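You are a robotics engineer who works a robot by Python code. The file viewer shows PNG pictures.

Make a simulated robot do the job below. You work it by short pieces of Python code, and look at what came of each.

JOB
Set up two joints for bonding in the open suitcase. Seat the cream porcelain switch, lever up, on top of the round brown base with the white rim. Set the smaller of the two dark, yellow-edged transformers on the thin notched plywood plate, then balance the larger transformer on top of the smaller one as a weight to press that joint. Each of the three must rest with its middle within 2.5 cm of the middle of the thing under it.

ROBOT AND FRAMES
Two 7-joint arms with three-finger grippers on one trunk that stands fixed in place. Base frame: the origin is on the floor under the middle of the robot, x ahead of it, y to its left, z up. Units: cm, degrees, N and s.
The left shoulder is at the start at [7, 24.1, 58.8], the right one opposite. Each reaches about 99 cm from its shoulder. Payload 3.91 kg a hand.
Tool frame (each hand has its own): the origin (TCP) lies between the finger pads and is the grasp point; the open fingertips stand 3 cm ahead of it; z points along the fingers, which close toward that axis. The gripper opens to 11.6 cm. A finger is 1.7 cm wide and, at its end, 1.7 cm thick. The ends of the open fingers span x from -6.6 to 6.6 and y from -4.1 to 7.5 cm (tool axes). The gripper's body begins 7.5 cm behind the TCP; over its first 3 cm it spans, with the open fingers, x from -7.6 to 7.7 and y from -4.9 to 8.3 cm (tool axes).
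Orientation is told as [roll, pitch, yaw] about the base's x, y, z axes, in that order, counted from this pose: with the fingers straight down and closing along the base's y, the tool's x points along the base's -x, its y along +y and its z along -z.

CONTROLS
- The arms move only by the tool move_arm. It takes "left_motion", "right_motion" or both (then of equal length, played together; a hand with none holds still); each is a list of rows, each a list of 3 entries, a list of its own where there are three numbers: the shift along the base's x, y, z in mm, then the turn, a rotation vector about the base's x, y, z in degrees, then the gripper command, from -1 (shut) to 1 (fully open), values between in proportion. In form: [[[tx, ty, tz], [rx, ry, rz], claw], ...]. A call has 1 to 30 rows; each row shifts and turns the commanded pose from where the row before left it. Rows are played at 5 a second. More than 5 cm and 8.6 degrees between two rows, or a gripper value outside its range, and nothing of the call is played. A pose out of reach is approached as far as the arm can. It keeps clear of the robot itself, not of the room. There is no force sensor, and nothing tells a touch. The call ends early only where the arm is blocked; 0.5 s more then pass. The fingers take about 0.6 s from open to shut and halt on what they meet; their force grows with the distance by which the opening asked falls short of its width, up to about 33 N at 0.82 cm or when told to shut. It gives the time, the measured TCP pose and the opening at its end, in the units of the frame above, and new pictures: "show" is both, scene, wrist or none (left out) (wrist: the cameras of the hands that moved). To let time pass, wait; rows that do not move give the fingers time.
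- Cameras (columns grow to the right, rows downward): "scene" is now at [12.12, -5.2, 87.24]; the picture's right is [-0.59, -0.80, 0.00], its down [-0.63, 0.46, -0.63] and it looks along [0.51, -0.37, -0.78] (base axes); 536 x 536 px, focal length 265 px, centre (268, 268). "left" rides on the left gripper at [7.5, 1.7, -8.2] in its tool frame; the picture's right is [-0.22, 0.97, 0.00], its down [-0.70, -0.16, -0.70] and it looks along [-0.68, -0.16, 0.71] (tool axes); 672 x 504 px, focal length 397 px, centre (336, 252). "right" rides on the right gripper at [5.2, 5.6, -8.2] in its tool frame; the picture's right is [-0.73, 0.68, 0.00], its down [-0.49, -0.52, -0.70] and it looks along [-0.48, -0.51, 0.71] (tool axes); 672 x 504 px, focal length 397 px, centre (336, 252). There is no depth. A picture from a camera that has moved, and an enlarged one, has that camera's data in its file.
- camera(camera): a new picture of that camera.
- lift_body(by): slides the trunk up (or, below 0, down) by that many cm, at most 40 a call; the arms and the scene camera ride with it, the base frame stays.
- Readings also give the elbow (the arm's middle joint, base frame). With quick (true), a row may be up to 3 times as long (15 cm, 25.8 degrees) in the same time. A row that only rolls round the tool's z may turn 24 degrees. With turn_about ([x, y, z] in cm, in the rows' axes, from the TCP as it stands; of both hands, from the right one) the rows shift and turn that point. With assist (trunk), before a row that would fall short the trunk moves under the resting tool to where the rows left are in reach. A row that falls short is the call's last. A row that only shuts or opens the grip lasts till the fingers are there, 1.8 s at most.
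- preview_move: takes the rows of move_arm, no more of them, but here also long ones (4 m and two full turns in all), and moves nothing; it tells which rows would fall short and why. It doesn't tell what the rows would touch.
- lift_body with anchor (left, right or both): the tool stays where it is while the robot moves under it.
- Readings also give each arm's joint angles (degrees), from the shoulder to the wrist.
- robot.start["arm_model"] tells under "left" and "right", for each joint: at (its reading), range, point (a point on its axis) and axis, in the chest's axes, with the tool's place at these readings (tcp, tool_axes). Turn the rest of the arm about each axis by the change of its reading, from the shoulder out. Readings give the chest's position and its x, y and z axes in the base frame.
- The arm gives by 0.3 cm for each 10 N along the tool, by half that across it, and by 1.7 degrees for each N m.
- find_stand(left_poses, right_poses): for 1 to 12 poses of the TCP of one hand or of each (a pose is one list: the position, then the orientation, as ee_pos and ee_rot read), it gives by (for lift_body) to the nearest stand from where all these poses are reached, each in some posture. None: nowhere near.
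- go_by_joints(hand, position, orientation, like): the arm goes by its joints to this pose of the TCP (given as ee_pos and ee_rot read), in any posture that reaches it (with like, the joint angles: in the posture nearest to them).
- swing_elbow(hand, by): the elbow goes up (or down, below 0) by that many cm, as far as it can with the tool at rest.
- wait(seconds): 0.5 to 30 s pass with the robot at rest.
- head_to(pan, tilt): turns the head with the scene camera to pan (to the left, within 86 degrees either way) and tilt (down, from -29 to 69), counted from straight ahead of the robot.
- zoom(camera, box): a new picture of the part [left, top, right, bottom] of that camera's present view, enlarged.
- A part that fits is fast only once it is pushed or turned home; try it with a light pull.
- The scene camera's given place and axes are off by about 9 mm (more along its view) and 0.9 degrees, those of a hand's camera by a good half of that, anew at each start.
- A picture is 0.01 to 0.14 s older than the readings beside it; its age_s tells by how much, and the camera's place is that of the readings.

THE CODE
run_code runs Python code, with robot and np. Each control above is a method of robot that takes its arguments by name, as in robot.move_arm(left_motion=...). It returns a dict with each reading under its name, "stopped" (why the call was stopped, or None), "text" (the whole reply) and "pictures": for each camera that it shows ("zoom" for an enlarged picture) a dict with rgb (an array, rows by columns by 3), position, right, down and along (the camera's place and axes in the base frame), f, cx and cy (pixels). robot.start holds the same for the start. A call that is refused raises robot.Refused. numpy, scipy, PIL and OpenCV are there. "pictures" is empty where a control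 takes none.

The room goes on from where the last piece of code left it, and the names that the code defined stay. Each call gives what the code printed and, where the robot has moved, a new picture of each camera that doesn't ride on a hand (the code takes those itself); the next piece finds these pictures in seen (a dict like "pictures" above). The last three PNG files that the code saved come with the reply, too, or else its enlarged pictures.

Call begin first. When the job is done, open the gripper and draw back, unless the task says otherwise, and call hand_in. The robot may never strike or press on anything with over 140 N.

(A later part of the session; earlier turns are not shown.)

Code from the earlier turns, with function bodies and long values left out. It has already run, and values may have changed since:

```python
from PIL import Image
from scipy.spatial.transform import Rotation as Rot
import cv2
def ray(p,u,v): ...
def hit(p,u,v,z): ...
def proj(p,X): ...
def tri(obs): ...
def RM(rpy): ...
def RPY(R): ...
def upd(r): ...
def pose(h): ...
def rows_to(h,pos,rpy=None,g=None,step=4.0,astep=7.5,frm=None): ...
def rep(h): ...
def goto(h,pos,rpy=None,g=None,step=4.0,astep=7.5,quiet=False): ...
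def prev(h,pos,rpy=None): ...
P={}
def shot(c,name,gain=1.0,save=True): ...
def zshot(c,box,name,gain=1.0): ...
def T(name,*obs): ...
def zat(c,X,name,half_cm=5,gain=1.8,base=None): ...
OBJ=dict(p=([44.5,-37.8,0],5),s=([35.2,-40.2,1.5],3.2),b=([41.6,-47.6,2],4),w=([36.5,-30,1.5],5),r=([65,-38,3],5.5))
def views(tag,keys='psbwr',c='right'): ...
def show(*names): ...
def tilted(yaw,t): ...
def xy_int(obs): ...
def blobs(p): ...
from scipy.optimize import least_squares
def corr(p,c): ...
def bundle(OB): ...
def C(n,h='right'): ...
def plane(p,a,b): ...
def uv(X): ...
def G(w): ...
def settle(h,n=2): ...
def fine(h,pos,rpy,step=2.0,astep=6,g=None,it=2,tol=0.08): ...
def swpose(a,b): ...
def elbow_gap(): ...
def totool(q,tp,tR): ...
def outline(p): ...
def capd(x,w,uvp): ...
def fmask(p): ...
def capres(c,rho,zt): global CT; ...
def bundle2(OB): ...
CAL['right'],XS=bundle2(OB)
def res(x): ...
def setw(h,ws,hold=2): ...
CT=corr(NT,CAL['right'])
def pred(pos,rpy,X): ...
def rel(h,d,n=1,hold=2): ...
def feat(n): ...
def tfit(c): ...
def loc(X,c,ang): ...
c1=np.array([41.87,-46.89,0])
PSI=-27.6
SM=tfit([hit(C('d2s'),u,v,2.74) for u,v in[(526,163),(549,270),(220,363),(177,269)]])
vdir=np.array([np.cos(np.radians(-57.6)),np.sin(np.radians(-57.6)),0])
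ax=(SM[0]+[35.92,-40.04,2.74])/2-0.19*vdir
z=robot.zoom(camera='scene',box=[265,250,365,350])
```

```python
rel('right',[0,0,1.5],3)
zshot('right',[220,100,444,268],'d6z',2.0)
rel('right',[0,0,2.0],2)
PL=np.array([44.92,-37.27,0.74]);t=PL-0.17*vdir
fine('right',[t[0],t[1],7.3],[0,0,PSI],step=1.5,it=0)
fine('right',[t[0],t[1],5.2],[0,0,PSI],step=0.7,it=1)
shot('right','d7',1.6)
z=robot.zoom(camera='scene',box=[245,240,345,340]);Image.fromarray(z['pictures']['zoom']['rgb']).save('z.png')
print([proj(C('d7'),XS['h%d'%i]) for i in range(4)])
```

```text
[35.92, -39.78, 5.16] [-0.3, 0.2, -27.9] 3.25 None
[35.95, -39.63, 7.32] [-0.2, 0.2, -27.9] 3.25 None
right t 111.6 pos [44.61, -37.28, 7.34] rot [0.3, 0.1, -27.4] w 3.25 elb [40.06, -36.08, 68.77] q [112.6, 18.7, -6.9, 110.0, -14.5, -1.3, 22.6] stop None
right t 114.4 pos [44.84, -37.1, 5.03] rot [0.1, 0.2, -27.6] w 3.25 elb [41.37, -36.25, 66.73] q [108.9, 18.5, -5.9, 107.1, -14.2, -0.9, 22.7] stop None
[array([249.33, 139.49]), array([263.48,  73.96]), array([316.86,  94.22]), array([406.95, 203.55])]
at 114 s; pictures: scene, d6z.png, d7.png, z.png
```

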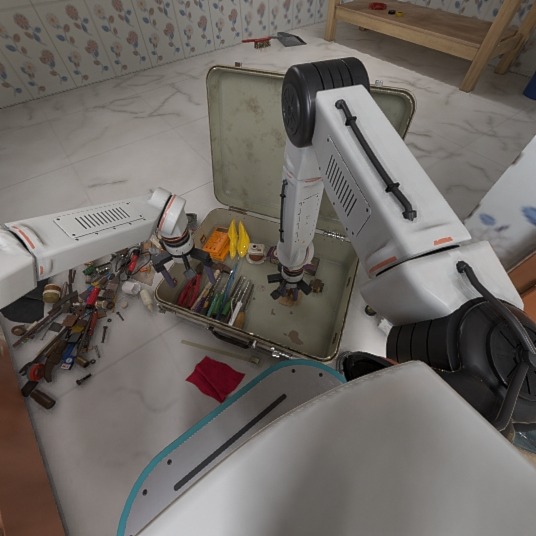

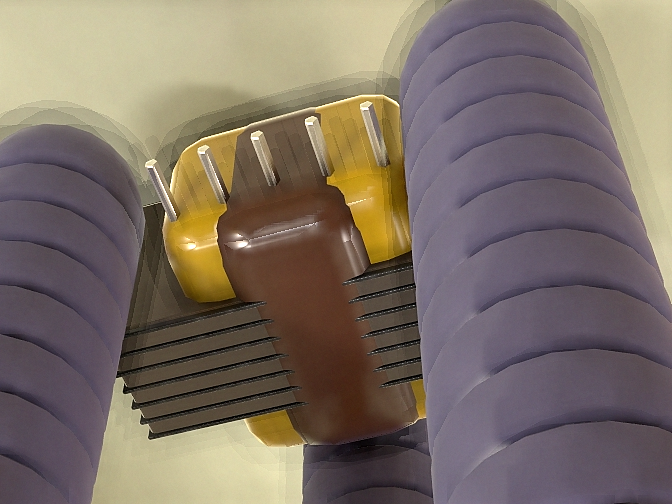

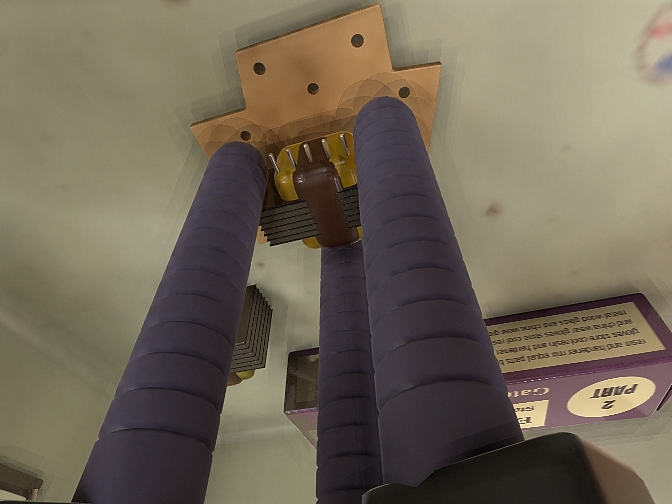

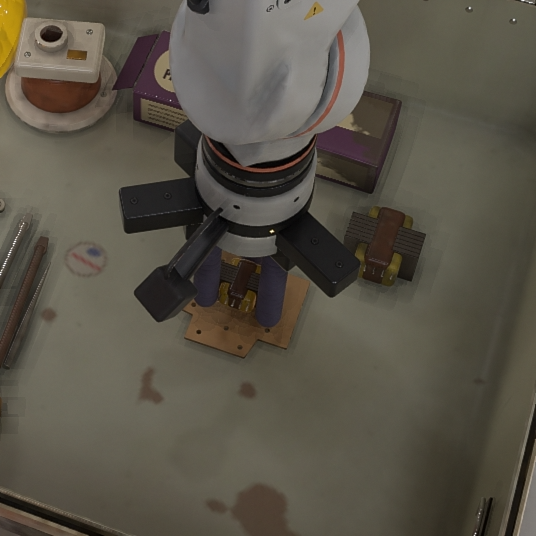

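```python
rel('right',[0,0,-0.7],3)
for i in range(3): rel('right',[0,0,-0.15])
zshot('right',[220,40,444,208],'d8z',2.0)
rel('right',[0,0,-0.12])
zshot('right',[220,40,444,208],'d9z',2.0)
```

```text
[44.79, -37.21, 4.45] [0.1, 0.2, -27.6] 3.25 None
[44.79, -37.31, 4.09] [0.1, 0.2, -27.6] 3.25 None
[44.67, -37.2, 3.97] [0.1, 0.1, -27.6] 3.25 None
[44.84, -37.16, 4.08] [0.1, 0.1, -27.6] 3.25 None
[44.86, -37.15, 4.08] [0.0, 0.1, -27.5] 3.25 None
at 118 s; pictures: scene, d8z.png, d9z.png
```

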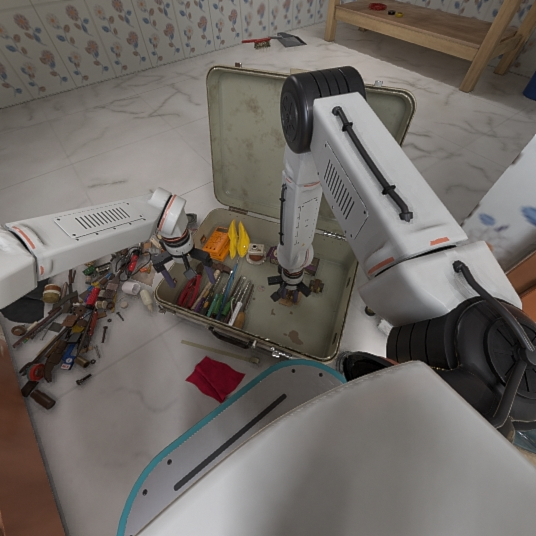

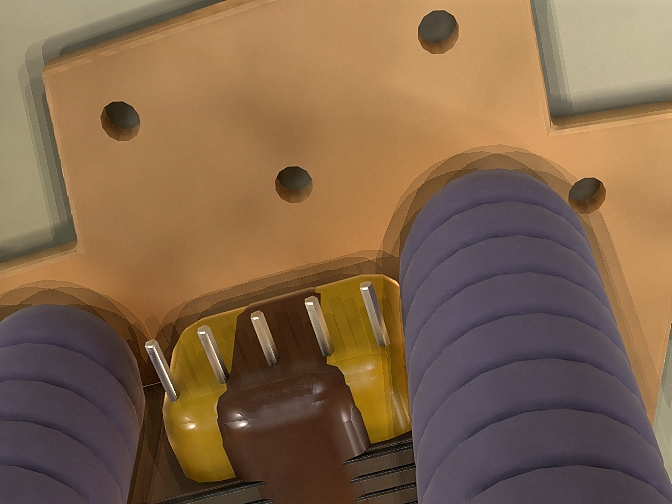

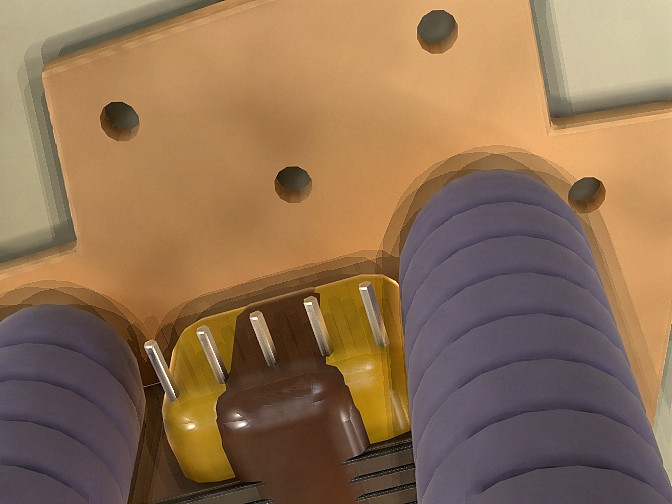

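```python
rel('right',[0,0,0.2])
setw('right',[3.1,3.5,3.9,4.4,5.0,5.6])
zshot('right',[220,100,444,268],'e0z',2.0)
rel('right',[0,0,2.5],4,0)
rel('right',[0,0,2.5],3,2)
setw('right',[7.6])
OBJ['s']=([44.92,-37.27,2],3.2)
views('e1','s')
```

```text
[44.79, -37.19, 4.1] [-0.1, 0.1, -27.5] 3.25 None
right t 121.6 pos [44.9, -36.95, 3.88] rot [0.0, 0.1, -27.6] w 5.55 elb [41.64, -36.29, 65.82] q [106.9, 18.2, -5.4, 105.7, -14.0, -0.1, 22.7] stop None
[44.89, -37.09, 6.41] [0.0, 0.0, -27.6] 5.55 None
[44.94, -37.19, 8.99] [0.0, 0.0, -27.6] 5.55 None
right t 125.0 pos [44.95, -37.19, 8.95] rot [0.0, 0.1, -27.6] w 7.57 elb [40.23, -36.14, 70.62] q [115.1, 18.0, -7.5, 111.4, -13.3, -2.6, 22.8] stop None
at 125 s; pictures: scene, e0z.png, e1.png, e1s.png
```

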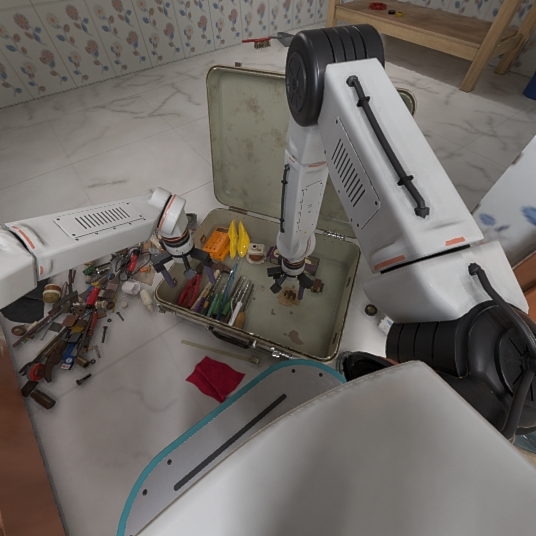

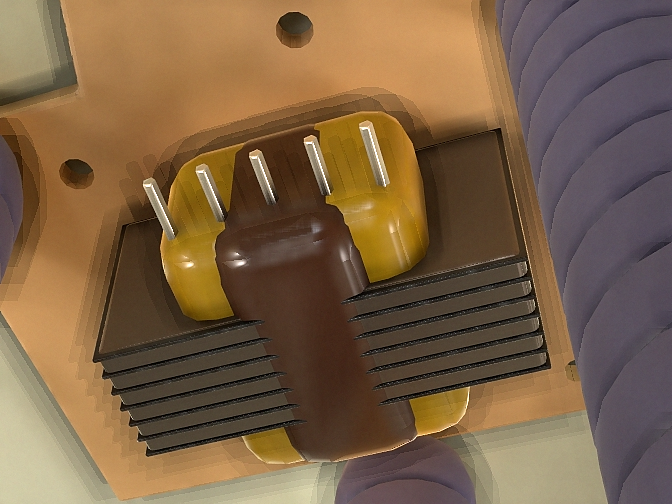

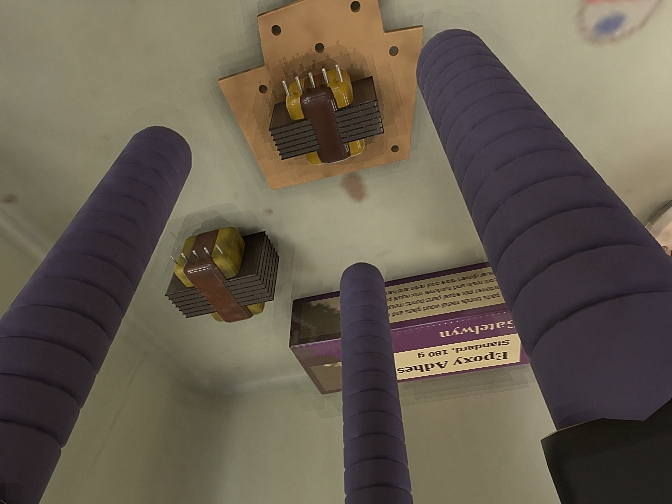

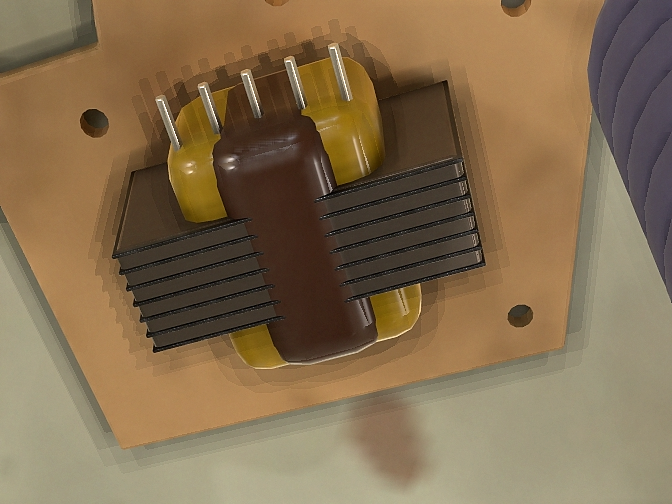

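```python
S2=tfit([hit(C('e1s'),u,v,2.99) for u,v in[(462,157),(484,264),(154,351),(113,257)]]);print(S2)
print('holes',hit(C('e1s'),94,122,.74),XS['h0'],hit(C('e1s'),520,316,.74),XS['h3'])
print('carton',[loc(hit(C('a1'),u,v,zz),c1,32) for u,v,zz in[(298,226,.5),(474,251,.5),(294,252,4.0),(289,292,4.0)]],[loc(hit(C('e1'),u,v,zz),c1,32) for u,v,zz in[(292,299,.5),(289,346,4.0)]])
PSI=-28.1
vb=np.array([np.cos(np.radians(-58.1)),np.sin(np.radians(-58.1)),0])
axb=c1-0.08*vb
goto('right',[44.9,-37.2,11],[0,0,PSI],step=1.5,g=G(6.8))
fine('right',[axb[0],axb[1],10.5],[0,0,PSI],step=1.5,it=1);print(elbow_gap())
OBJ['b']=([41.87,-46.89,2.6],4)
views('e2','b')
```

```text
(array([ 44.8 , -37.2 ,   2.99]), np.float64(4.042766703535338), np.float64(1.2832947665418253), np.float64(31.32328492259101), np.float64(-59.06055682460861))
holes [ 42.2  -37.22   0.74] [ 42.23 -37.32   0.74] [ 48.24 -38.37   0.74] [ 48.23 -38.41   0.79]
carton [array([1.79, 5.16, 0.5 ]), array([20.21,  5.35,  0.5 ]), array([1.62, 5.3 , 4.  ]), array([ 1.79, 11.  ,  4.  ])] [array([1.6 , 4.94, 0.5 ]), array([1.68, 4.9 , 4.  ])]
right t 125.8 pos [44.84, -37.15, 10.83] rot [0.1, 0.2, -28.1] w 6.75 elb [39.18, -35.68, 72.63] q [118.4, 18.0, -8.4, 113.6, -12.9, -3.8, 23.1] stop None
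right t 129.4 pos [41.73, -46.87, 10.53] rot [0.1, -0.2, -28.2] w 6.75 elb [35.44, -44.17, 71.83] q [120.7, 31.3, -15.1, 111.0, -18.7, -5.5, 15.0] stop None
19.154699162346557
at 129 s; pictures: scene, e2.png, e2b.png
```

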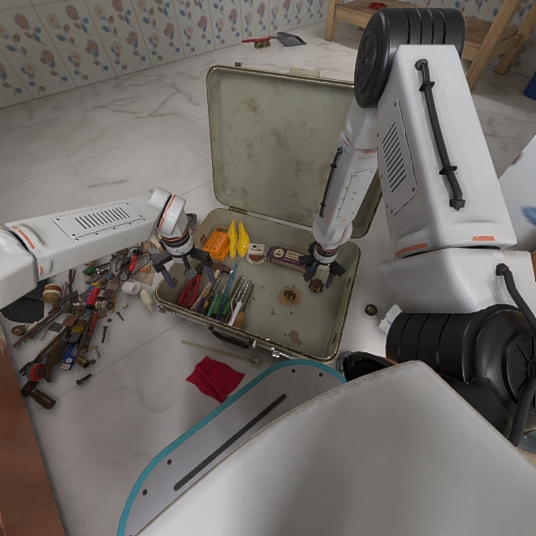

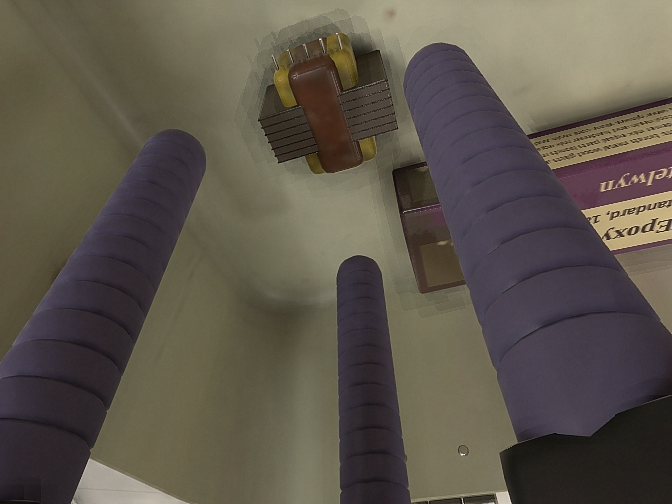

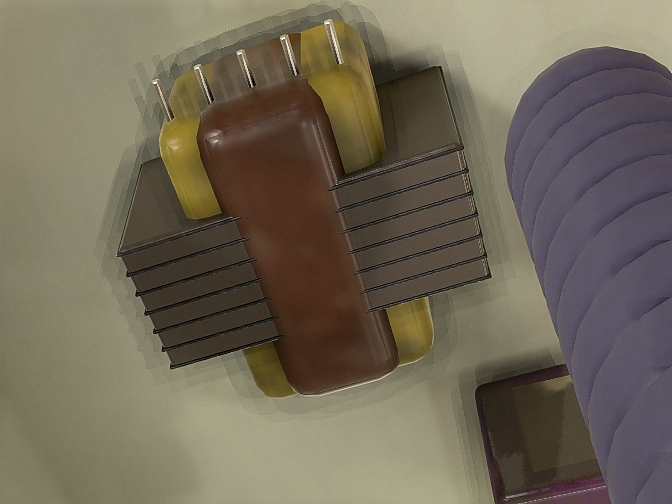

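```python
BG=tfit([hit(C('e2b'),u,v,3.9) for u,v in[(463,146),(490,277),(171,368),(118,255)]]);print(BG)
axb=(BG[0]+c1)/2-0.08*vb;print(axb)
fine('right',[axb[0],axb[1],7.3],[0,0,PSI],step=0.8,it=0);print(elbow_gap())
shot('right','e3',1.6)
fine('right',[axb[0],axb[1],4.2],[0,0,PSI],step=0.6,it=1)
setw('right',[6.2,5.7])
shot('right','e4',1.6)
z=robot.zoom(camera='scene',box=[265,230,365,330]);Image.fromarray(z['pictures']['zoom']['rgb']).save('z.png')
```

```text
(array([ 41.75, -46.81,   3.9 ]), np.float64(4.908206107585252), np.float64(1.9133345352684337), np.float64(32.05018813990496), np.float64(-58.26506453522868))
[ 41.77 -46.78   1.95]
right t 131.2 pos [41.83, -46.8, 7.21] rot [-0.2, 0.1, -27.8] w 6.75 elb [36.77, -43.79, 68.57] q [114.8, 31.6, -12.5, 107.2, -18.6, -4.2, 14.7] stop None
20.494316285253337
right t 134.5 pos [41.69, -46.69, 4.35] rot [0.3, 0.1, -28.3] w 6.75 elb [36.95, -44.47, 65.75] q [109.6, 32.9, -9.7, 103.9, -18.7, -2.8, 14.3] stop None
right t 135.9 pos [41.83, -46.6, 4.21] rot [0.4, 0.3, -28.4] w 5.72 elb [37.03, -44.7, 65.96] q [109.5, 33.0, -9.6, 103.7, -18.6, -3.2, 14.3] stop None
at 136 s; pictures: scene, e3.png, e4.png, z.png
```

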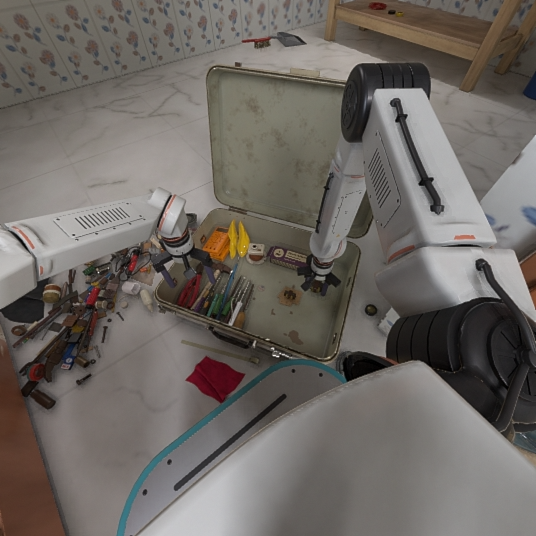

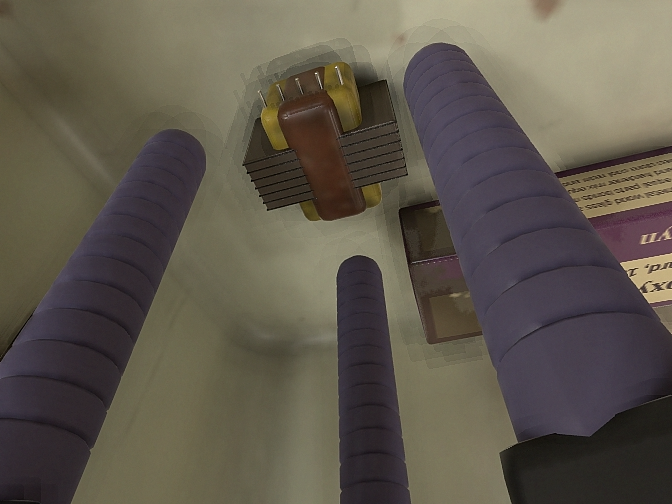

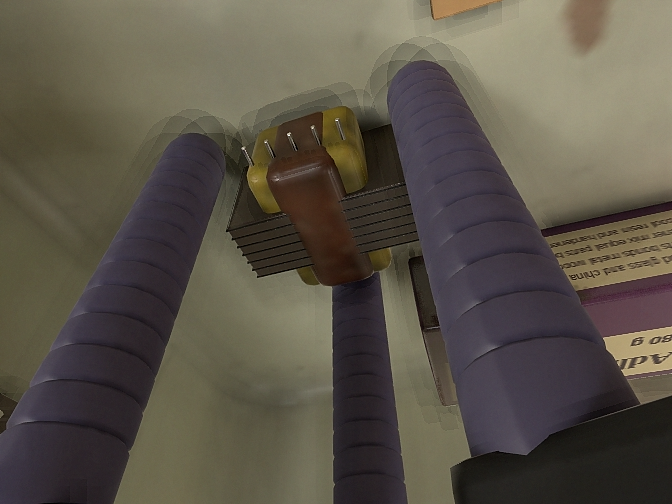

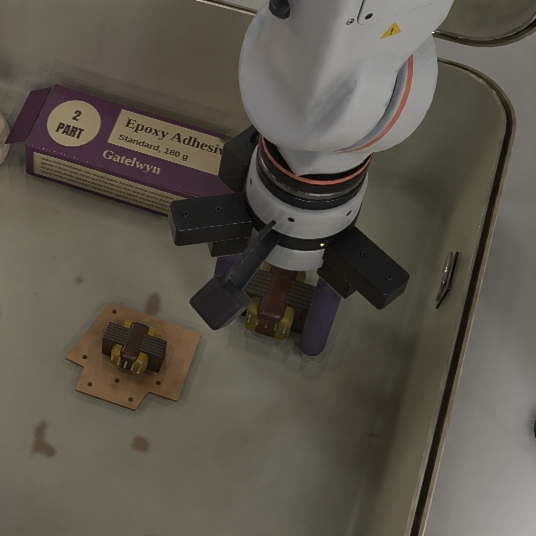

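```python
rel('right',[0,-0.1,0])
zshot('right',[200,80,480,290],'e4z',2.0)
setw('right',[5.3,4.95,4.6,4.1])
zshot('right',[200,80,480,290],'e5z',2.0);G5=pose('right')
rel('right',[0,0,1.5],3)
zshot('right',[200,80,480,290],'e6z',2.0)
```

```text
[41.83, -46.61, 4.21] [0.4, 0.3, -28.4] 5.72 None
right t 138.0 pos [41.76, -46.73, 4.14] rot [0.4, 0.2, -28.4] w 4.77 elb [37.12, -44.37, 66.07] q [109.5, 33.1, -9.6, 103.7, -18.7, -3.0, 14.2] stop None
[41.82, -46.65, 5.52] [0.4, 0.3, -28.4] 4.8 None
at 139 s; pictures: scene, e4z.png, e5z.png, e6z.png
```

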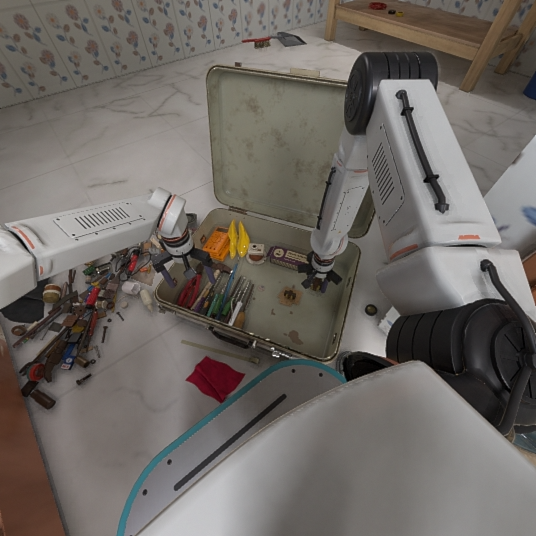

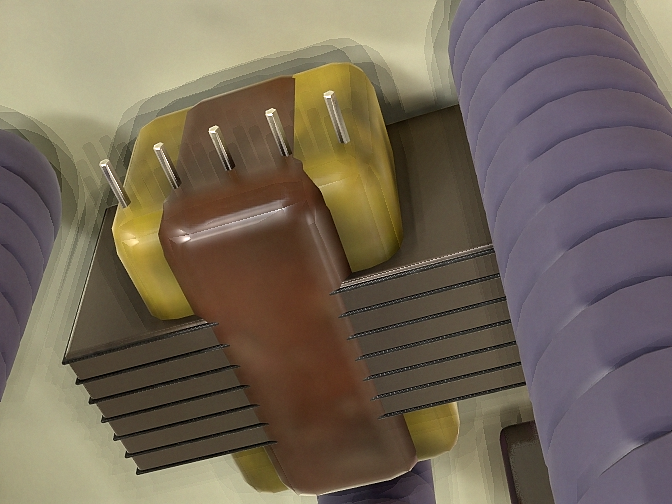

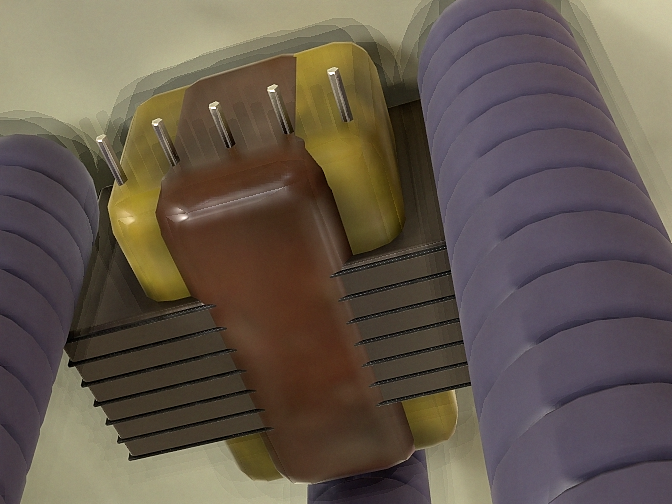

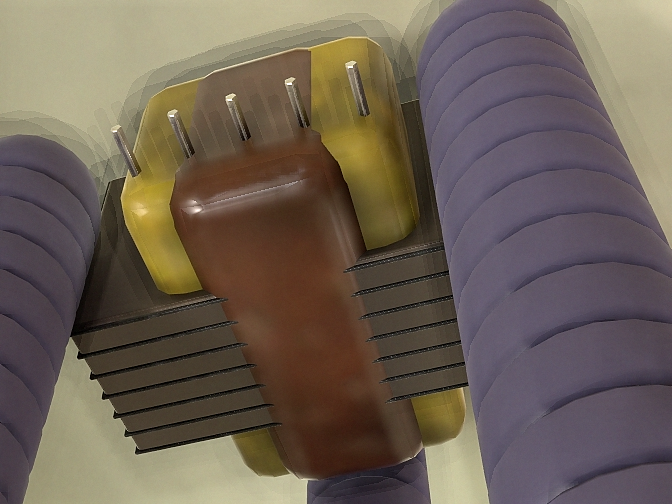

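```python
rel('right',[0,0,3.8],4)
zshot('right',[200,80,480,290],'e7z',2.0);G7=pose('right')
pinsB={'a1b':[(279,134),(317,139),(353,145),(390,151),(426,157)],'a4b':[(127,266),(138,230),(149,193),(161,156),(172,119)],
 'a3b':[(219,430),(193,409),(167,388),(141,367),(114,345)],'e2b':[(156,81),(198,67),(241,52),(284,37),(328,22)],'a2b':[(144,304),(162,274),(180,243),(199,210),(220,178)]}
cB=np.mean([XS['b%d'%i] for i in range(4)],0)
MP=[]
for i in range(5):
    X,e=tri([(C(n),*pinsB[n][i]) for n in pinsB]);MP.append(loc(X,cB,32.0));print(MP[-1],np.abs(e).max())
print([loc(XS['b%d'%i],cB,32.0) for i in range(5)])
```

```text
[41.67, -46.81, 9.53] [0.3, 0.1, -28.2] 4.8 None
[-1.27 -2.66  3.07] 11.2
[-0.67 -2.66  3.06] 10.4
[-0.07 -2.66  3.06] 10.5
[ 0.53 -2.66  3.05] 10.5
[ 1.13 -2.66  3.05] 10.8
[array([ 2.49, -0.96,  3.91]), array([2.5 , 0.98, 3.87]), array([-2.49,  0.97,  3.9 ]), array([-2.49, -0.98,  3.9 ]), array([ 2.49, -0.92,  0.69])]
at 141 s; pictures: scene, e7z.png
```

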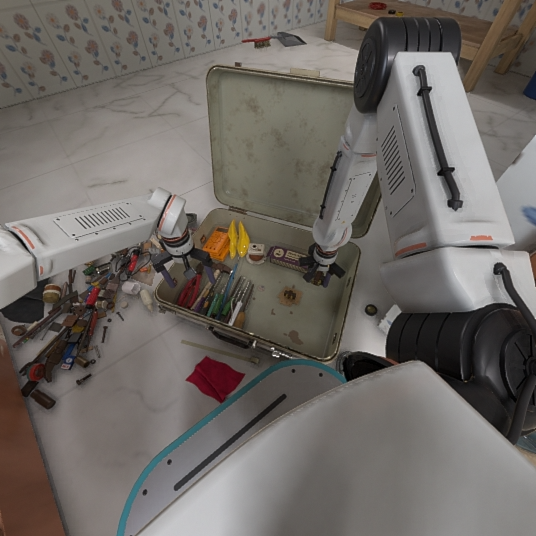

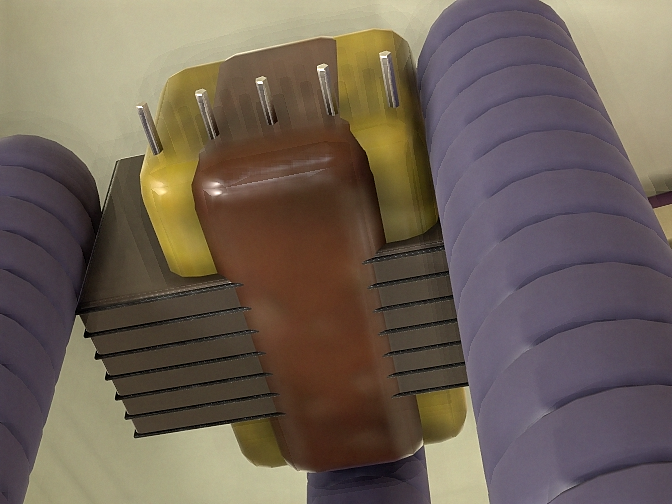

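```python
rel('right',[0,0,-4.6],4,1)
zshot('right',[200,80,480,290],'e8z',2.0)
MB=np.array([[-1.2,-2.66,3.06],[-.6,-2.66,3.06],[0,-2.66,3.06],[.6,-2.66,3.06],[1.2,-2.66,3.06],[-2.47,-.97,3.9],[-2.47,.97,3.9]])
def toolcam(n):
    q=dict(CT);q.update(f=P[n]['f'],cx=P[n]['cx'],cy=P[n]['cy']);return q
def pnp(n,uvs,M,zprior=4.16):
    q=toolcam(n)
    # object axes (u,v,up) in tool frame: v toward finger 2
    vt=np.array([np.cos(np.radians(210)),np.sin(np.radians(210)),0]);ut=np.array([np.cos(np.radians(120)),np.sin(np.radians(120)),0]);B=np.array([ut,vt,[0,0,-1]]).T
    def r(x):
        Y=(Rot.from_rotvec(x[3:],degrees=True).as_matrix()@(M-[0,0,2.2]).T).T+[0,0,2.2-zprior]+x[:3]
        return np.concatenate([np.concatenate([proj(q,B@y)-uv_ for y,uv_ in zip(Y,uvs)])/2,[x[2]/0.1]])
    s=least_squares(r,np.zeros(6));print(n,s.x,np.abs(s.fun).max()*2);return s.x
pnp('e4z',[(105,162),(159,146),(214,129),(271,112),(329,95),(63,362),(137,473)],MB,4.2)
pnp('e5z',[(101,138),(157,121),(214,105),(273,88),(333,71),(67,341),(129,459)],MB)
pnp('e6z',[(116,128),(173,112),(231,97),(291,81),(351,65),(72,336),(136,452)],MB)
pnp('e7z',[(141,105),(201,92),(261,79),(322,67),(385,54),(77,315),(134,436)],MB)
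```

```text
[41.62, -46.77, 4.77] [0.5, 0.1, -28.3] 4.8 None
e4z [ 0.02  0.26 -0.03 -0.05 -1.56 -1.04] 2.171591999426596
e5z [ 0.07  0.06 -0.12  0.06 -1.12 -0.39] 9.929407119835105
e6z [ 0.2  -0.01 -0.11 -0.84 -0.57  0.98] 6.523409047030896
e7z [ 0.32 -0.11 -0.13 -1.42  0.5   5.26] 4.05249890572955
at 142 s; pictures: scene, e8z.png
```

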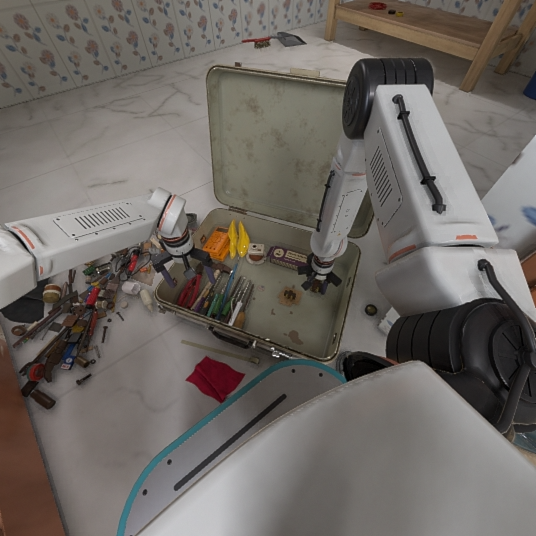

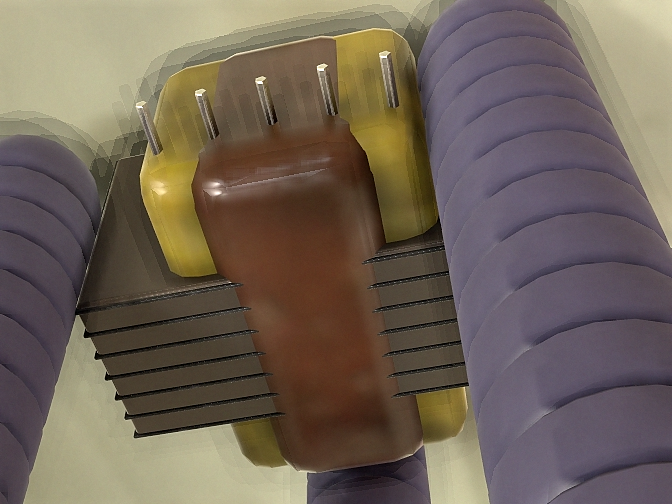

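```python
upd(robot.wait(seconds=4));rep('right')
zshot('right',[200,80,480,290],'e9z',2.0)
def shift(a,b,box):
    l,t,r_,b_=box
    A=cv2.cvtColor(P[a]['rgb'],cv2.COLOR_RGB2GRAY).astype(np.float32);B=cv2.cvtColor(P[b]['rgb'],cv2.COLOR_RGB2GRAY).astype(np.float32)
    m=cv2.matchTemplate(B[max(t-25,0):b_+25,max(l-25,0):r_+25],A[t:b_,l:r_],cv2.TM_CCOEFF_NORMED);j,i=np.unravel_index(m.argmax(),m.shape)
    return i-min(25,l),j-min(25,t),round(float(m.max()),2)
for b in('e8z','e9z'): print(shift('e7z',b,(185,45,410,140)),shift('e7z',b,(150,280,290,420)))
```

```text
right t 145.8 pos [41.6, -46.77, 4.78] rot [0.4, 0.1, -28.1] w 4.8 elb [37.09, -44.7, 66.59] q [110.7, 33.0, -10.3, 104.6, -18.2, -3.1, 13.6] stop None
(np.int64(0), np.int64(0), 0.9) (np.int64(0), np.int64(0), 0.97)
(np.int64(0), np.int64(0), 0.9) (np.int64(0), np.int64(0), 0.95)
at 146 s; pictures: scene, e9z.png
```

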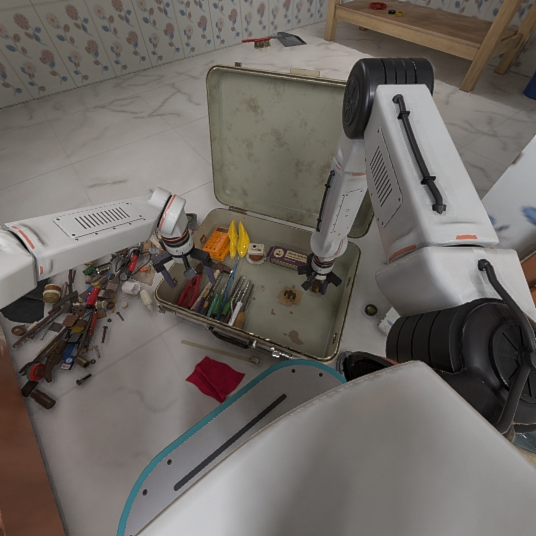

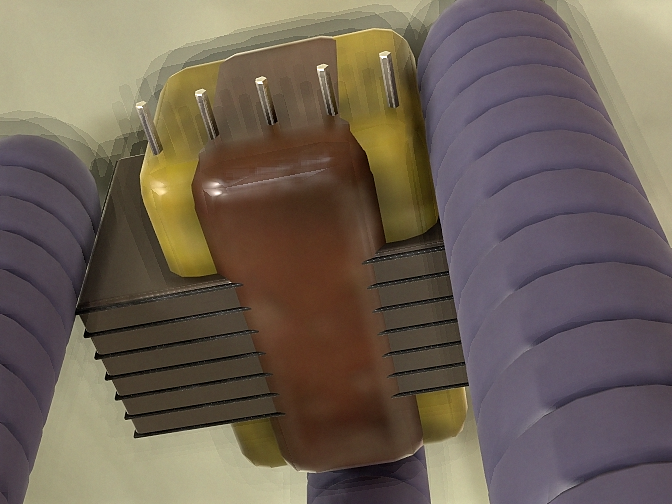

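```python
vt=np.array([np.cos(np.radians(210)),np.sin(np.radians(210)),0]);ut=np.array([np.cos(np.radians(120)),np.sin(np.radians(120)),0]);Bm=np.array([ut,vt,[0,0,-1]]).T
# model from the picture of it standing on the floor
q=C('e4z')
cs=[hit(q,63,362,3.9),hit(q,137,473,3.9)]
p4=[(105,162,3.06),(159,146,3.06),(214,129,3.06),(271,112,3.06),(329,95,3.06),(63,362,3.9),(137,473,3.9),(217,324,3.9),(277,442,3.9),(332,293,3.9),(378,418,3.9),(295,77,1.0)]
W4=np.array([hit(q,*a) for a in p4]);cen4=W4[7:11].mean(0);print(cen4)
M4=np.array([loc(w,cen4,32.0) for w in W4]);print(M4)
p9=[(141,105),(201,92),(261,79),(322,67),(385,54),(77,315),(134,436),(243,285),(284,414),(364,262),(389,398),(336,39)]
xb=pnp('e9z',p9,M4,4.2)
pnp('e4z',[a[:2] for a in p4],M4,4.2)
```

```text
[ 41.51 -46.85   3.9 ]
[[-1.22 -2.62  3.06]
 [-0.63 -2.62  3.06]
 [-0.04 -2.62  3.06]
 [ 0.55 -2.62  3.06]
 [ 1.14 -2.61  3.06]
 [-2.42 -0.97  3.9 ]
 [-2.43  0.92  3.9 ]
 [-0.63 -0.94  3.9 ]
 [-0.63  0.95  3.9 ]
 [ 0.64 -0.95  3.9 ]
 [ 0.62  0.94  3.9 ]
 [ 0.57 -1.99  1.  ]]
e9z [ 0.38 -0.18  0.09  0.07 -0.32  5.49] 3.647483670170459
e4z [ 0.02  0.2   0.06  0.36  0.17 -0.37] 1.1001010378194163
at 146 s; pictures: none, as the robot has not moved
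```

```python
PSI=-23.2
offb=RM([0,0,PSI])@Bm@np.array([0.37,-0.15,0]);t=S2[0]-offb;print(t)
rel('right',[0,0,5.0],5,1)
goto('right',[t[0],t[1],9.8],[0,0,PSI],step=1.0);settle('right')
fine('right',[t[0],t[1],9.2],[0,0,PSI],step=0.7,it=1)
zshot('right',[200,80,480,290],'g1z',2.0)
print(shift('e7z','g1z',(185,45,410,140)),shift('e7z','g1z',(150,280,290,420)))
zshot('right',[210,0,450,180],'g1y',2.0)
z=robot.zoom(camera='scene',box=[245,245,335,335]);Image.fromarray(z['pictures']['zoom']['rgb']).save('z.png')
```

```text
[ 44.6  -37.54   2.99]
[41.61, -46.8, 9.83] [0.4, 0.1, -28.1] 4.8 None
right t 149.5 pos [44.64, -37.47, 9.92] rot [-0.1, 0.1, -23.4] w 4.8 elb [39.61, -35.86, 71.81] q [117.0, 18.0, -8.4, 112.8, -13.2, -3.0, 18.3] stop None
right t 152.2 pos [44.63, -37.65, 9.08] rot [-0.2, -0.2, -23.3] w 4.8 elb [40.11, -35.86, 70.5] q [115.5, 17.9, -8.2, 112.2, -13.5, -1.6, 17.9] stop None
(np.int64(0), np.int64(0), 0.79) (np.int64(1), np.int64(0), 0.81)
at 152 s; pictures: scene, g1z.png, g1y.png, z.png
```

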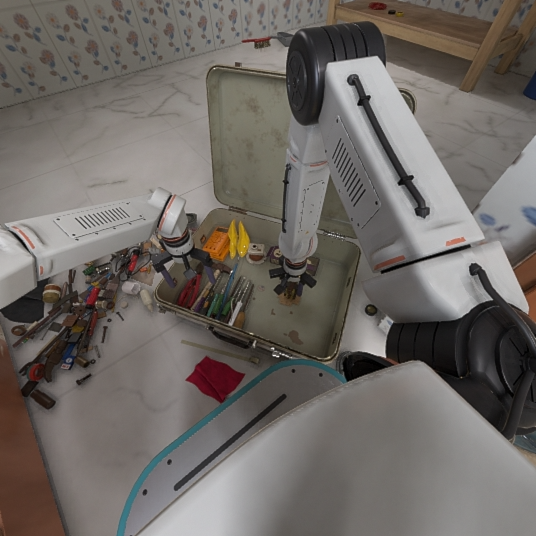

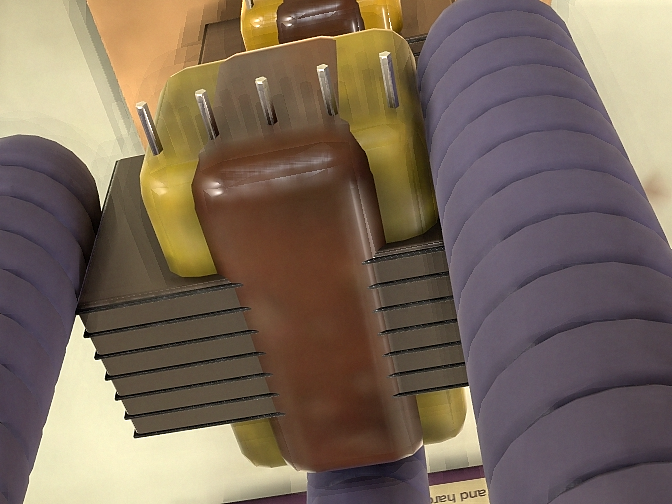

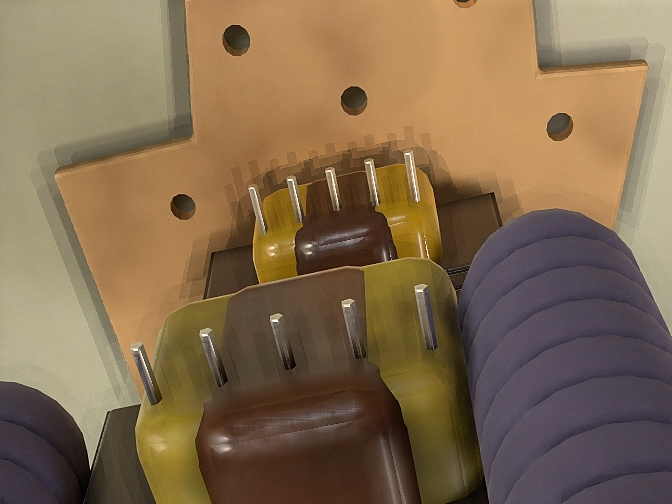

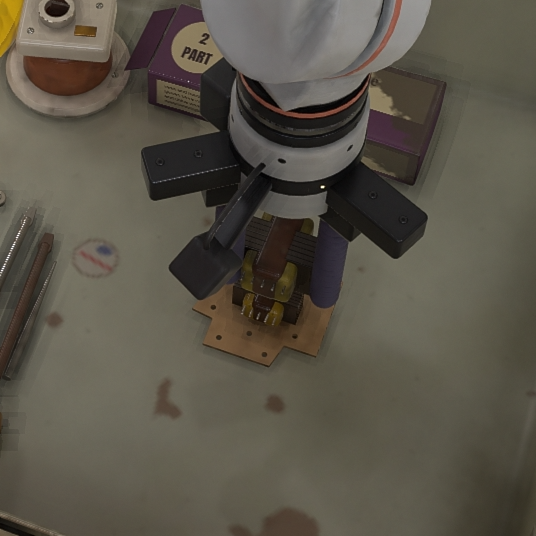

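```python
HE=np.array([hit(C('e1s'),94,122,.74),hit(C('e1'),319.7,47.6,.74),hit(C('e1'),276,30,.74),hit(C('e1'),394,51,.74)]);print(HE)
def offset(n):
    q=C(n);B=blobs(P[n]) ;ds=[]
    for h in HE:
        pr=proj(q,h);d=np.linalg.norm(B-pr,axis=1)
        if d.min()<30: ds.append(hit(q,*B[d.argmin()],.74)-h)
    tp,tR=pose('right');big=tp+tR@Bm@np.array([0.37,-0.15,-2]);sm=S2[0]+np.mean(ds,0)
    print(n,len(ds),'hole shift',np.mean(ds,0),'small-big',(sm-big)[:2]);return sm-big
o=offset('g1y')
rel('right',[o[0],o[1],-1.85],4)
zshot('right',[210,0,450,180],'g2y',2.0);o=offset('g2y')
z=robot.zoom(camera='scene',box=[245,245,335,335]);Image.fromarray(z['pictures']['zoom']['rgb']).save('z.png')
```

```text
[[ 42.2  -37.22   0.74]
 [ 44.01 -35.16   0.74]
 [ 42.36 -34.99   0.74]
 [ 46.72 -34.55   0.74]]
g1y 4 hole shift [-0.06  0.05  0.  ] small-big [-0.1   0.16]
[44.48, -37.47, 7.15] [-0.2, -0.2, -23.2] 4.8 None
g2y 4 hole shift [ 0.09 -0.06  0.  ] small-big [ 0.21 -0.12]
at 154 s; pictures: scene, g2y.png, z.png
```

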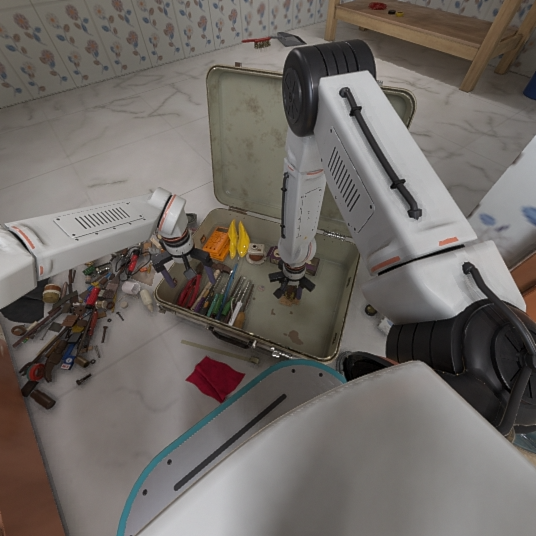

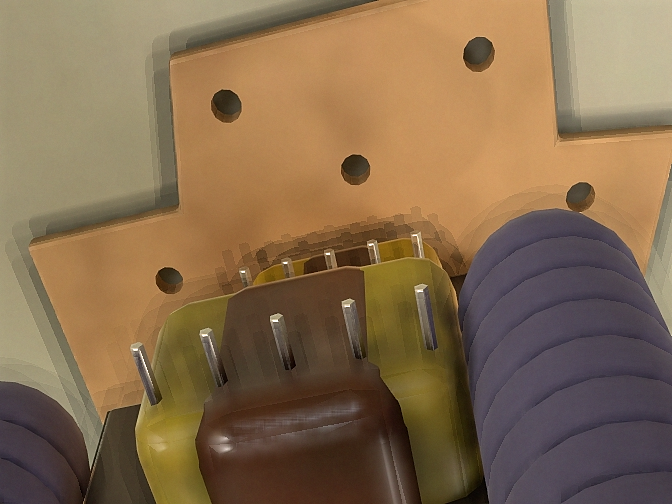

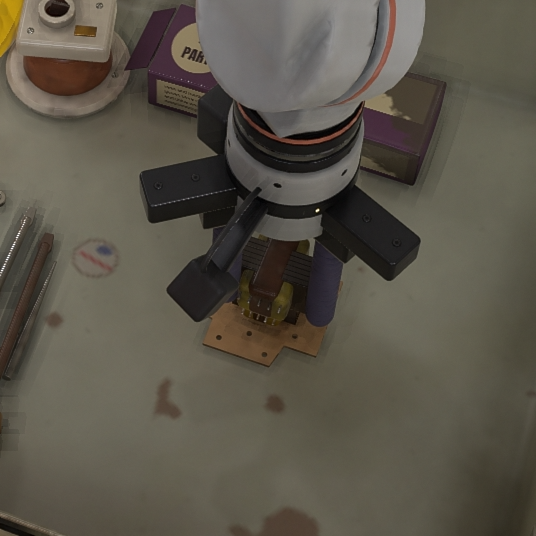

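```python
rel('right',[0.15,-0.09,-0.2],1,3)
def holepix(n):
    B=blobs(P[n]);return np.array([B[np.linalg.norm(B-proj(C(n),h),axis=1).argmin()] for h in HE])
zshot('right',[210,0,450,180],'g3y',2.0);last=holepix('g3y');offset('g3y')
for i in range(5):
    rel('right',[0,0,-0.12],1,3);n='g4%d'%i
    zshot('right',[210,0,450,180],n,2.0);hp=holepix(n);d=(hp-last).mean(0);last=hp;print(i,d,shift('g2y',n,(190,290,440,400)))
    if abs(d[1])<1.3: break
offset(n)
```

```text
[44.81, -37.46, 7.03] [-0.2, -0.2, -23.3] 4.8 None
g3y 4 hole shift [ 0.1  -0.04 -0.  ] small-big [-0.12 -0.11]
[44.67, -37.48, 6.81] [-0.2, -0.2, -23.3] 4.8 None
0 [ 6.62 -2.16] (np.int64(0), np.int64(0), 0.98)
[44.69, -37.41, 6.7] [-0.2, -0.2, -23.2] 4.8 None
1 [-2.36 10.94] (np.int64(0), np.int64(0), 0.98)
[44.7, -37.41, 6.7] [-0.2, -0.2, -23.2] 4.8 None
2 [-0.61  0.22] (np.int64(0), np.int64(0), 0.98)
g42 4 hole shift [-0.04  0.08  0.  ] small-big [-0.14 -0.04]
at 157 s; pictures: scene, g40.png, g41.png, g42.png
```

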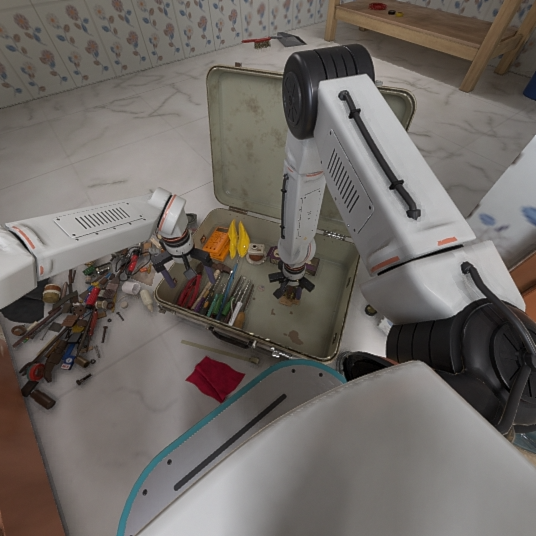

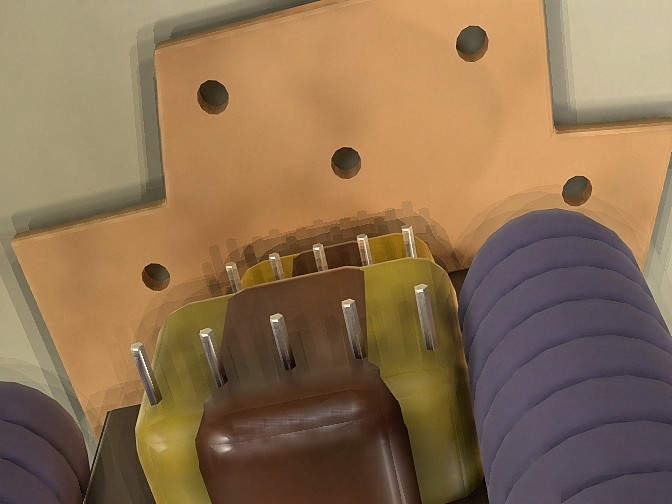

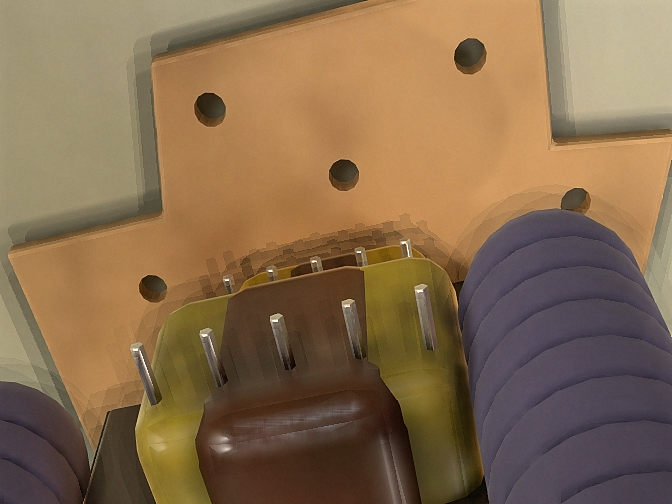

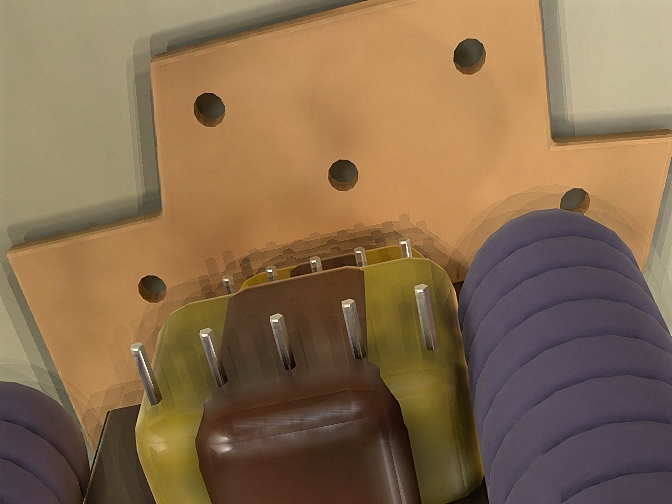

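```python
setw('right',[4.45,4.45,4.8,4.8,5.15,5.15,5.5])
zshot('right',[200,40,480,290],'g5z',2.0)
setw('right',[6.0,6.6,7.3,8.0])
shot('right','g6',1.6)
```

```text
right t 159.1 pos [44.7, -37.43, 6.37] rot [-0.1, -0.2, -23.2] w 5.51 elb [40.85, -36.07, 68.2] q [111.2, 18.2, -6.9, 109.2, -13.5, -0.4, 17.6] stop None
right t 161.7 pos [44.67, -37.4, 6.37] rot [0.0, 0.0, -23.3] w 8.01 elb [40.83, -36.22, 68.35] q [111.2, 18.5, -6.8, 109.0, -13.5, -0.9, 17.6] stop None
at 162 s; pictures: scene, g5z.png, g6.png
```

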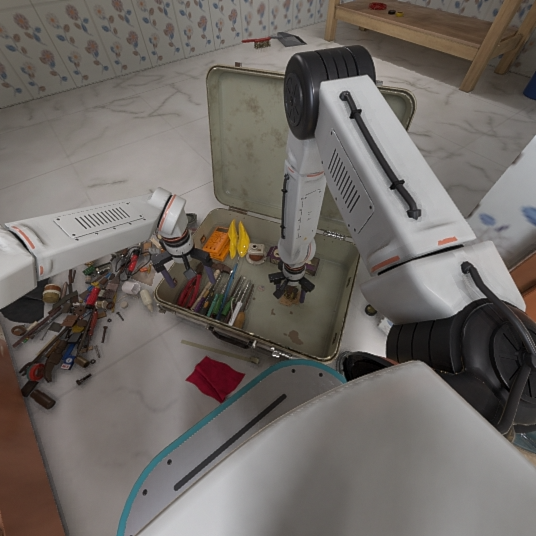

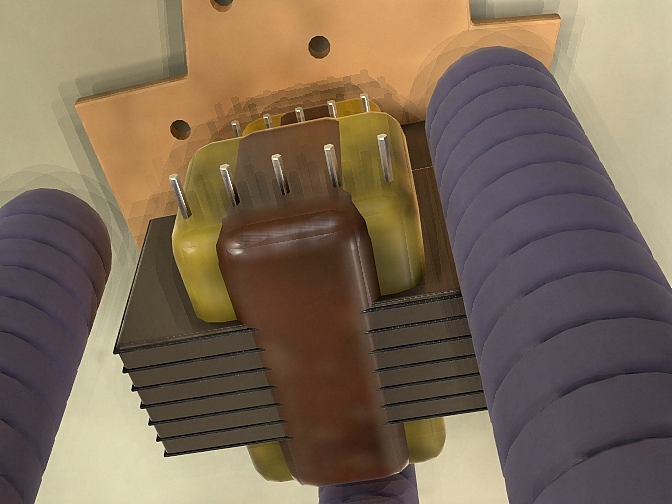

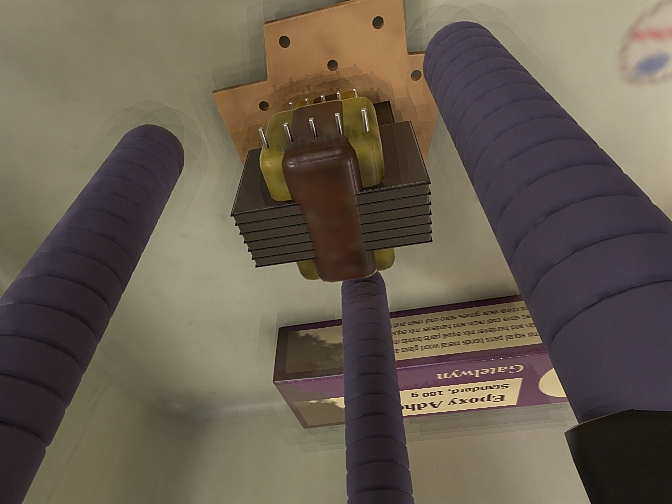

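```python
rel('right',[0,0,4],5,0)
rel('right',[0,0,6],4,1)
setw('right',[10,11.6])
OBJ['s']=([44.8,-37.2,3],5.5)
goto('right',[54,-34,17],[0,0,-110],step=2,astep=6);settle('right')
views('h4','s')
goto('right',[37,-36,17],[0,0,35],step=2,astep=6);settle('right');print(elbow_gap())
views('h5','s')
show('h4s','h5','h5s')
```

```text
[44.7, -37.41, 10.49] [0.0, -0.1, -23.3] 8.01 None
[44.84, -37.5, 16.63] [0.0, -0.1, -23.3] 8.01 None
right t 165.9 pos [44.82, -37.49, 16.65] rot [0.0, -0.4, -23.4] w 11.6 elb [36.62, -35.27, 77.92] q [128.2, 17.0, -11.1, 119.1, -11.6, -7.6, 18.5] stop None
right t 169.3 pos [53.91, -34.08, 16.87] rot [-0.2, 0.0, -109.7] w 11.6 elb [40.09, -27.0, 75.63] q [122.5, 2.9, -11.6, 105.2, 31.7, -22.3, 81.9] stop None
right t 175.2 pos [36.99, -36.12, 17.14] rot [0.5, -0.1, 35.2] w 11.6 elb [36.18, -34.21, 79.28] q [130.3, 14.6, -15.2, 131.8, -46.1, 4.8, -12.3] stop None
26.206802552009275
at 176 s; pictures: scene, h4s.png, h5.png, h5s.png
```

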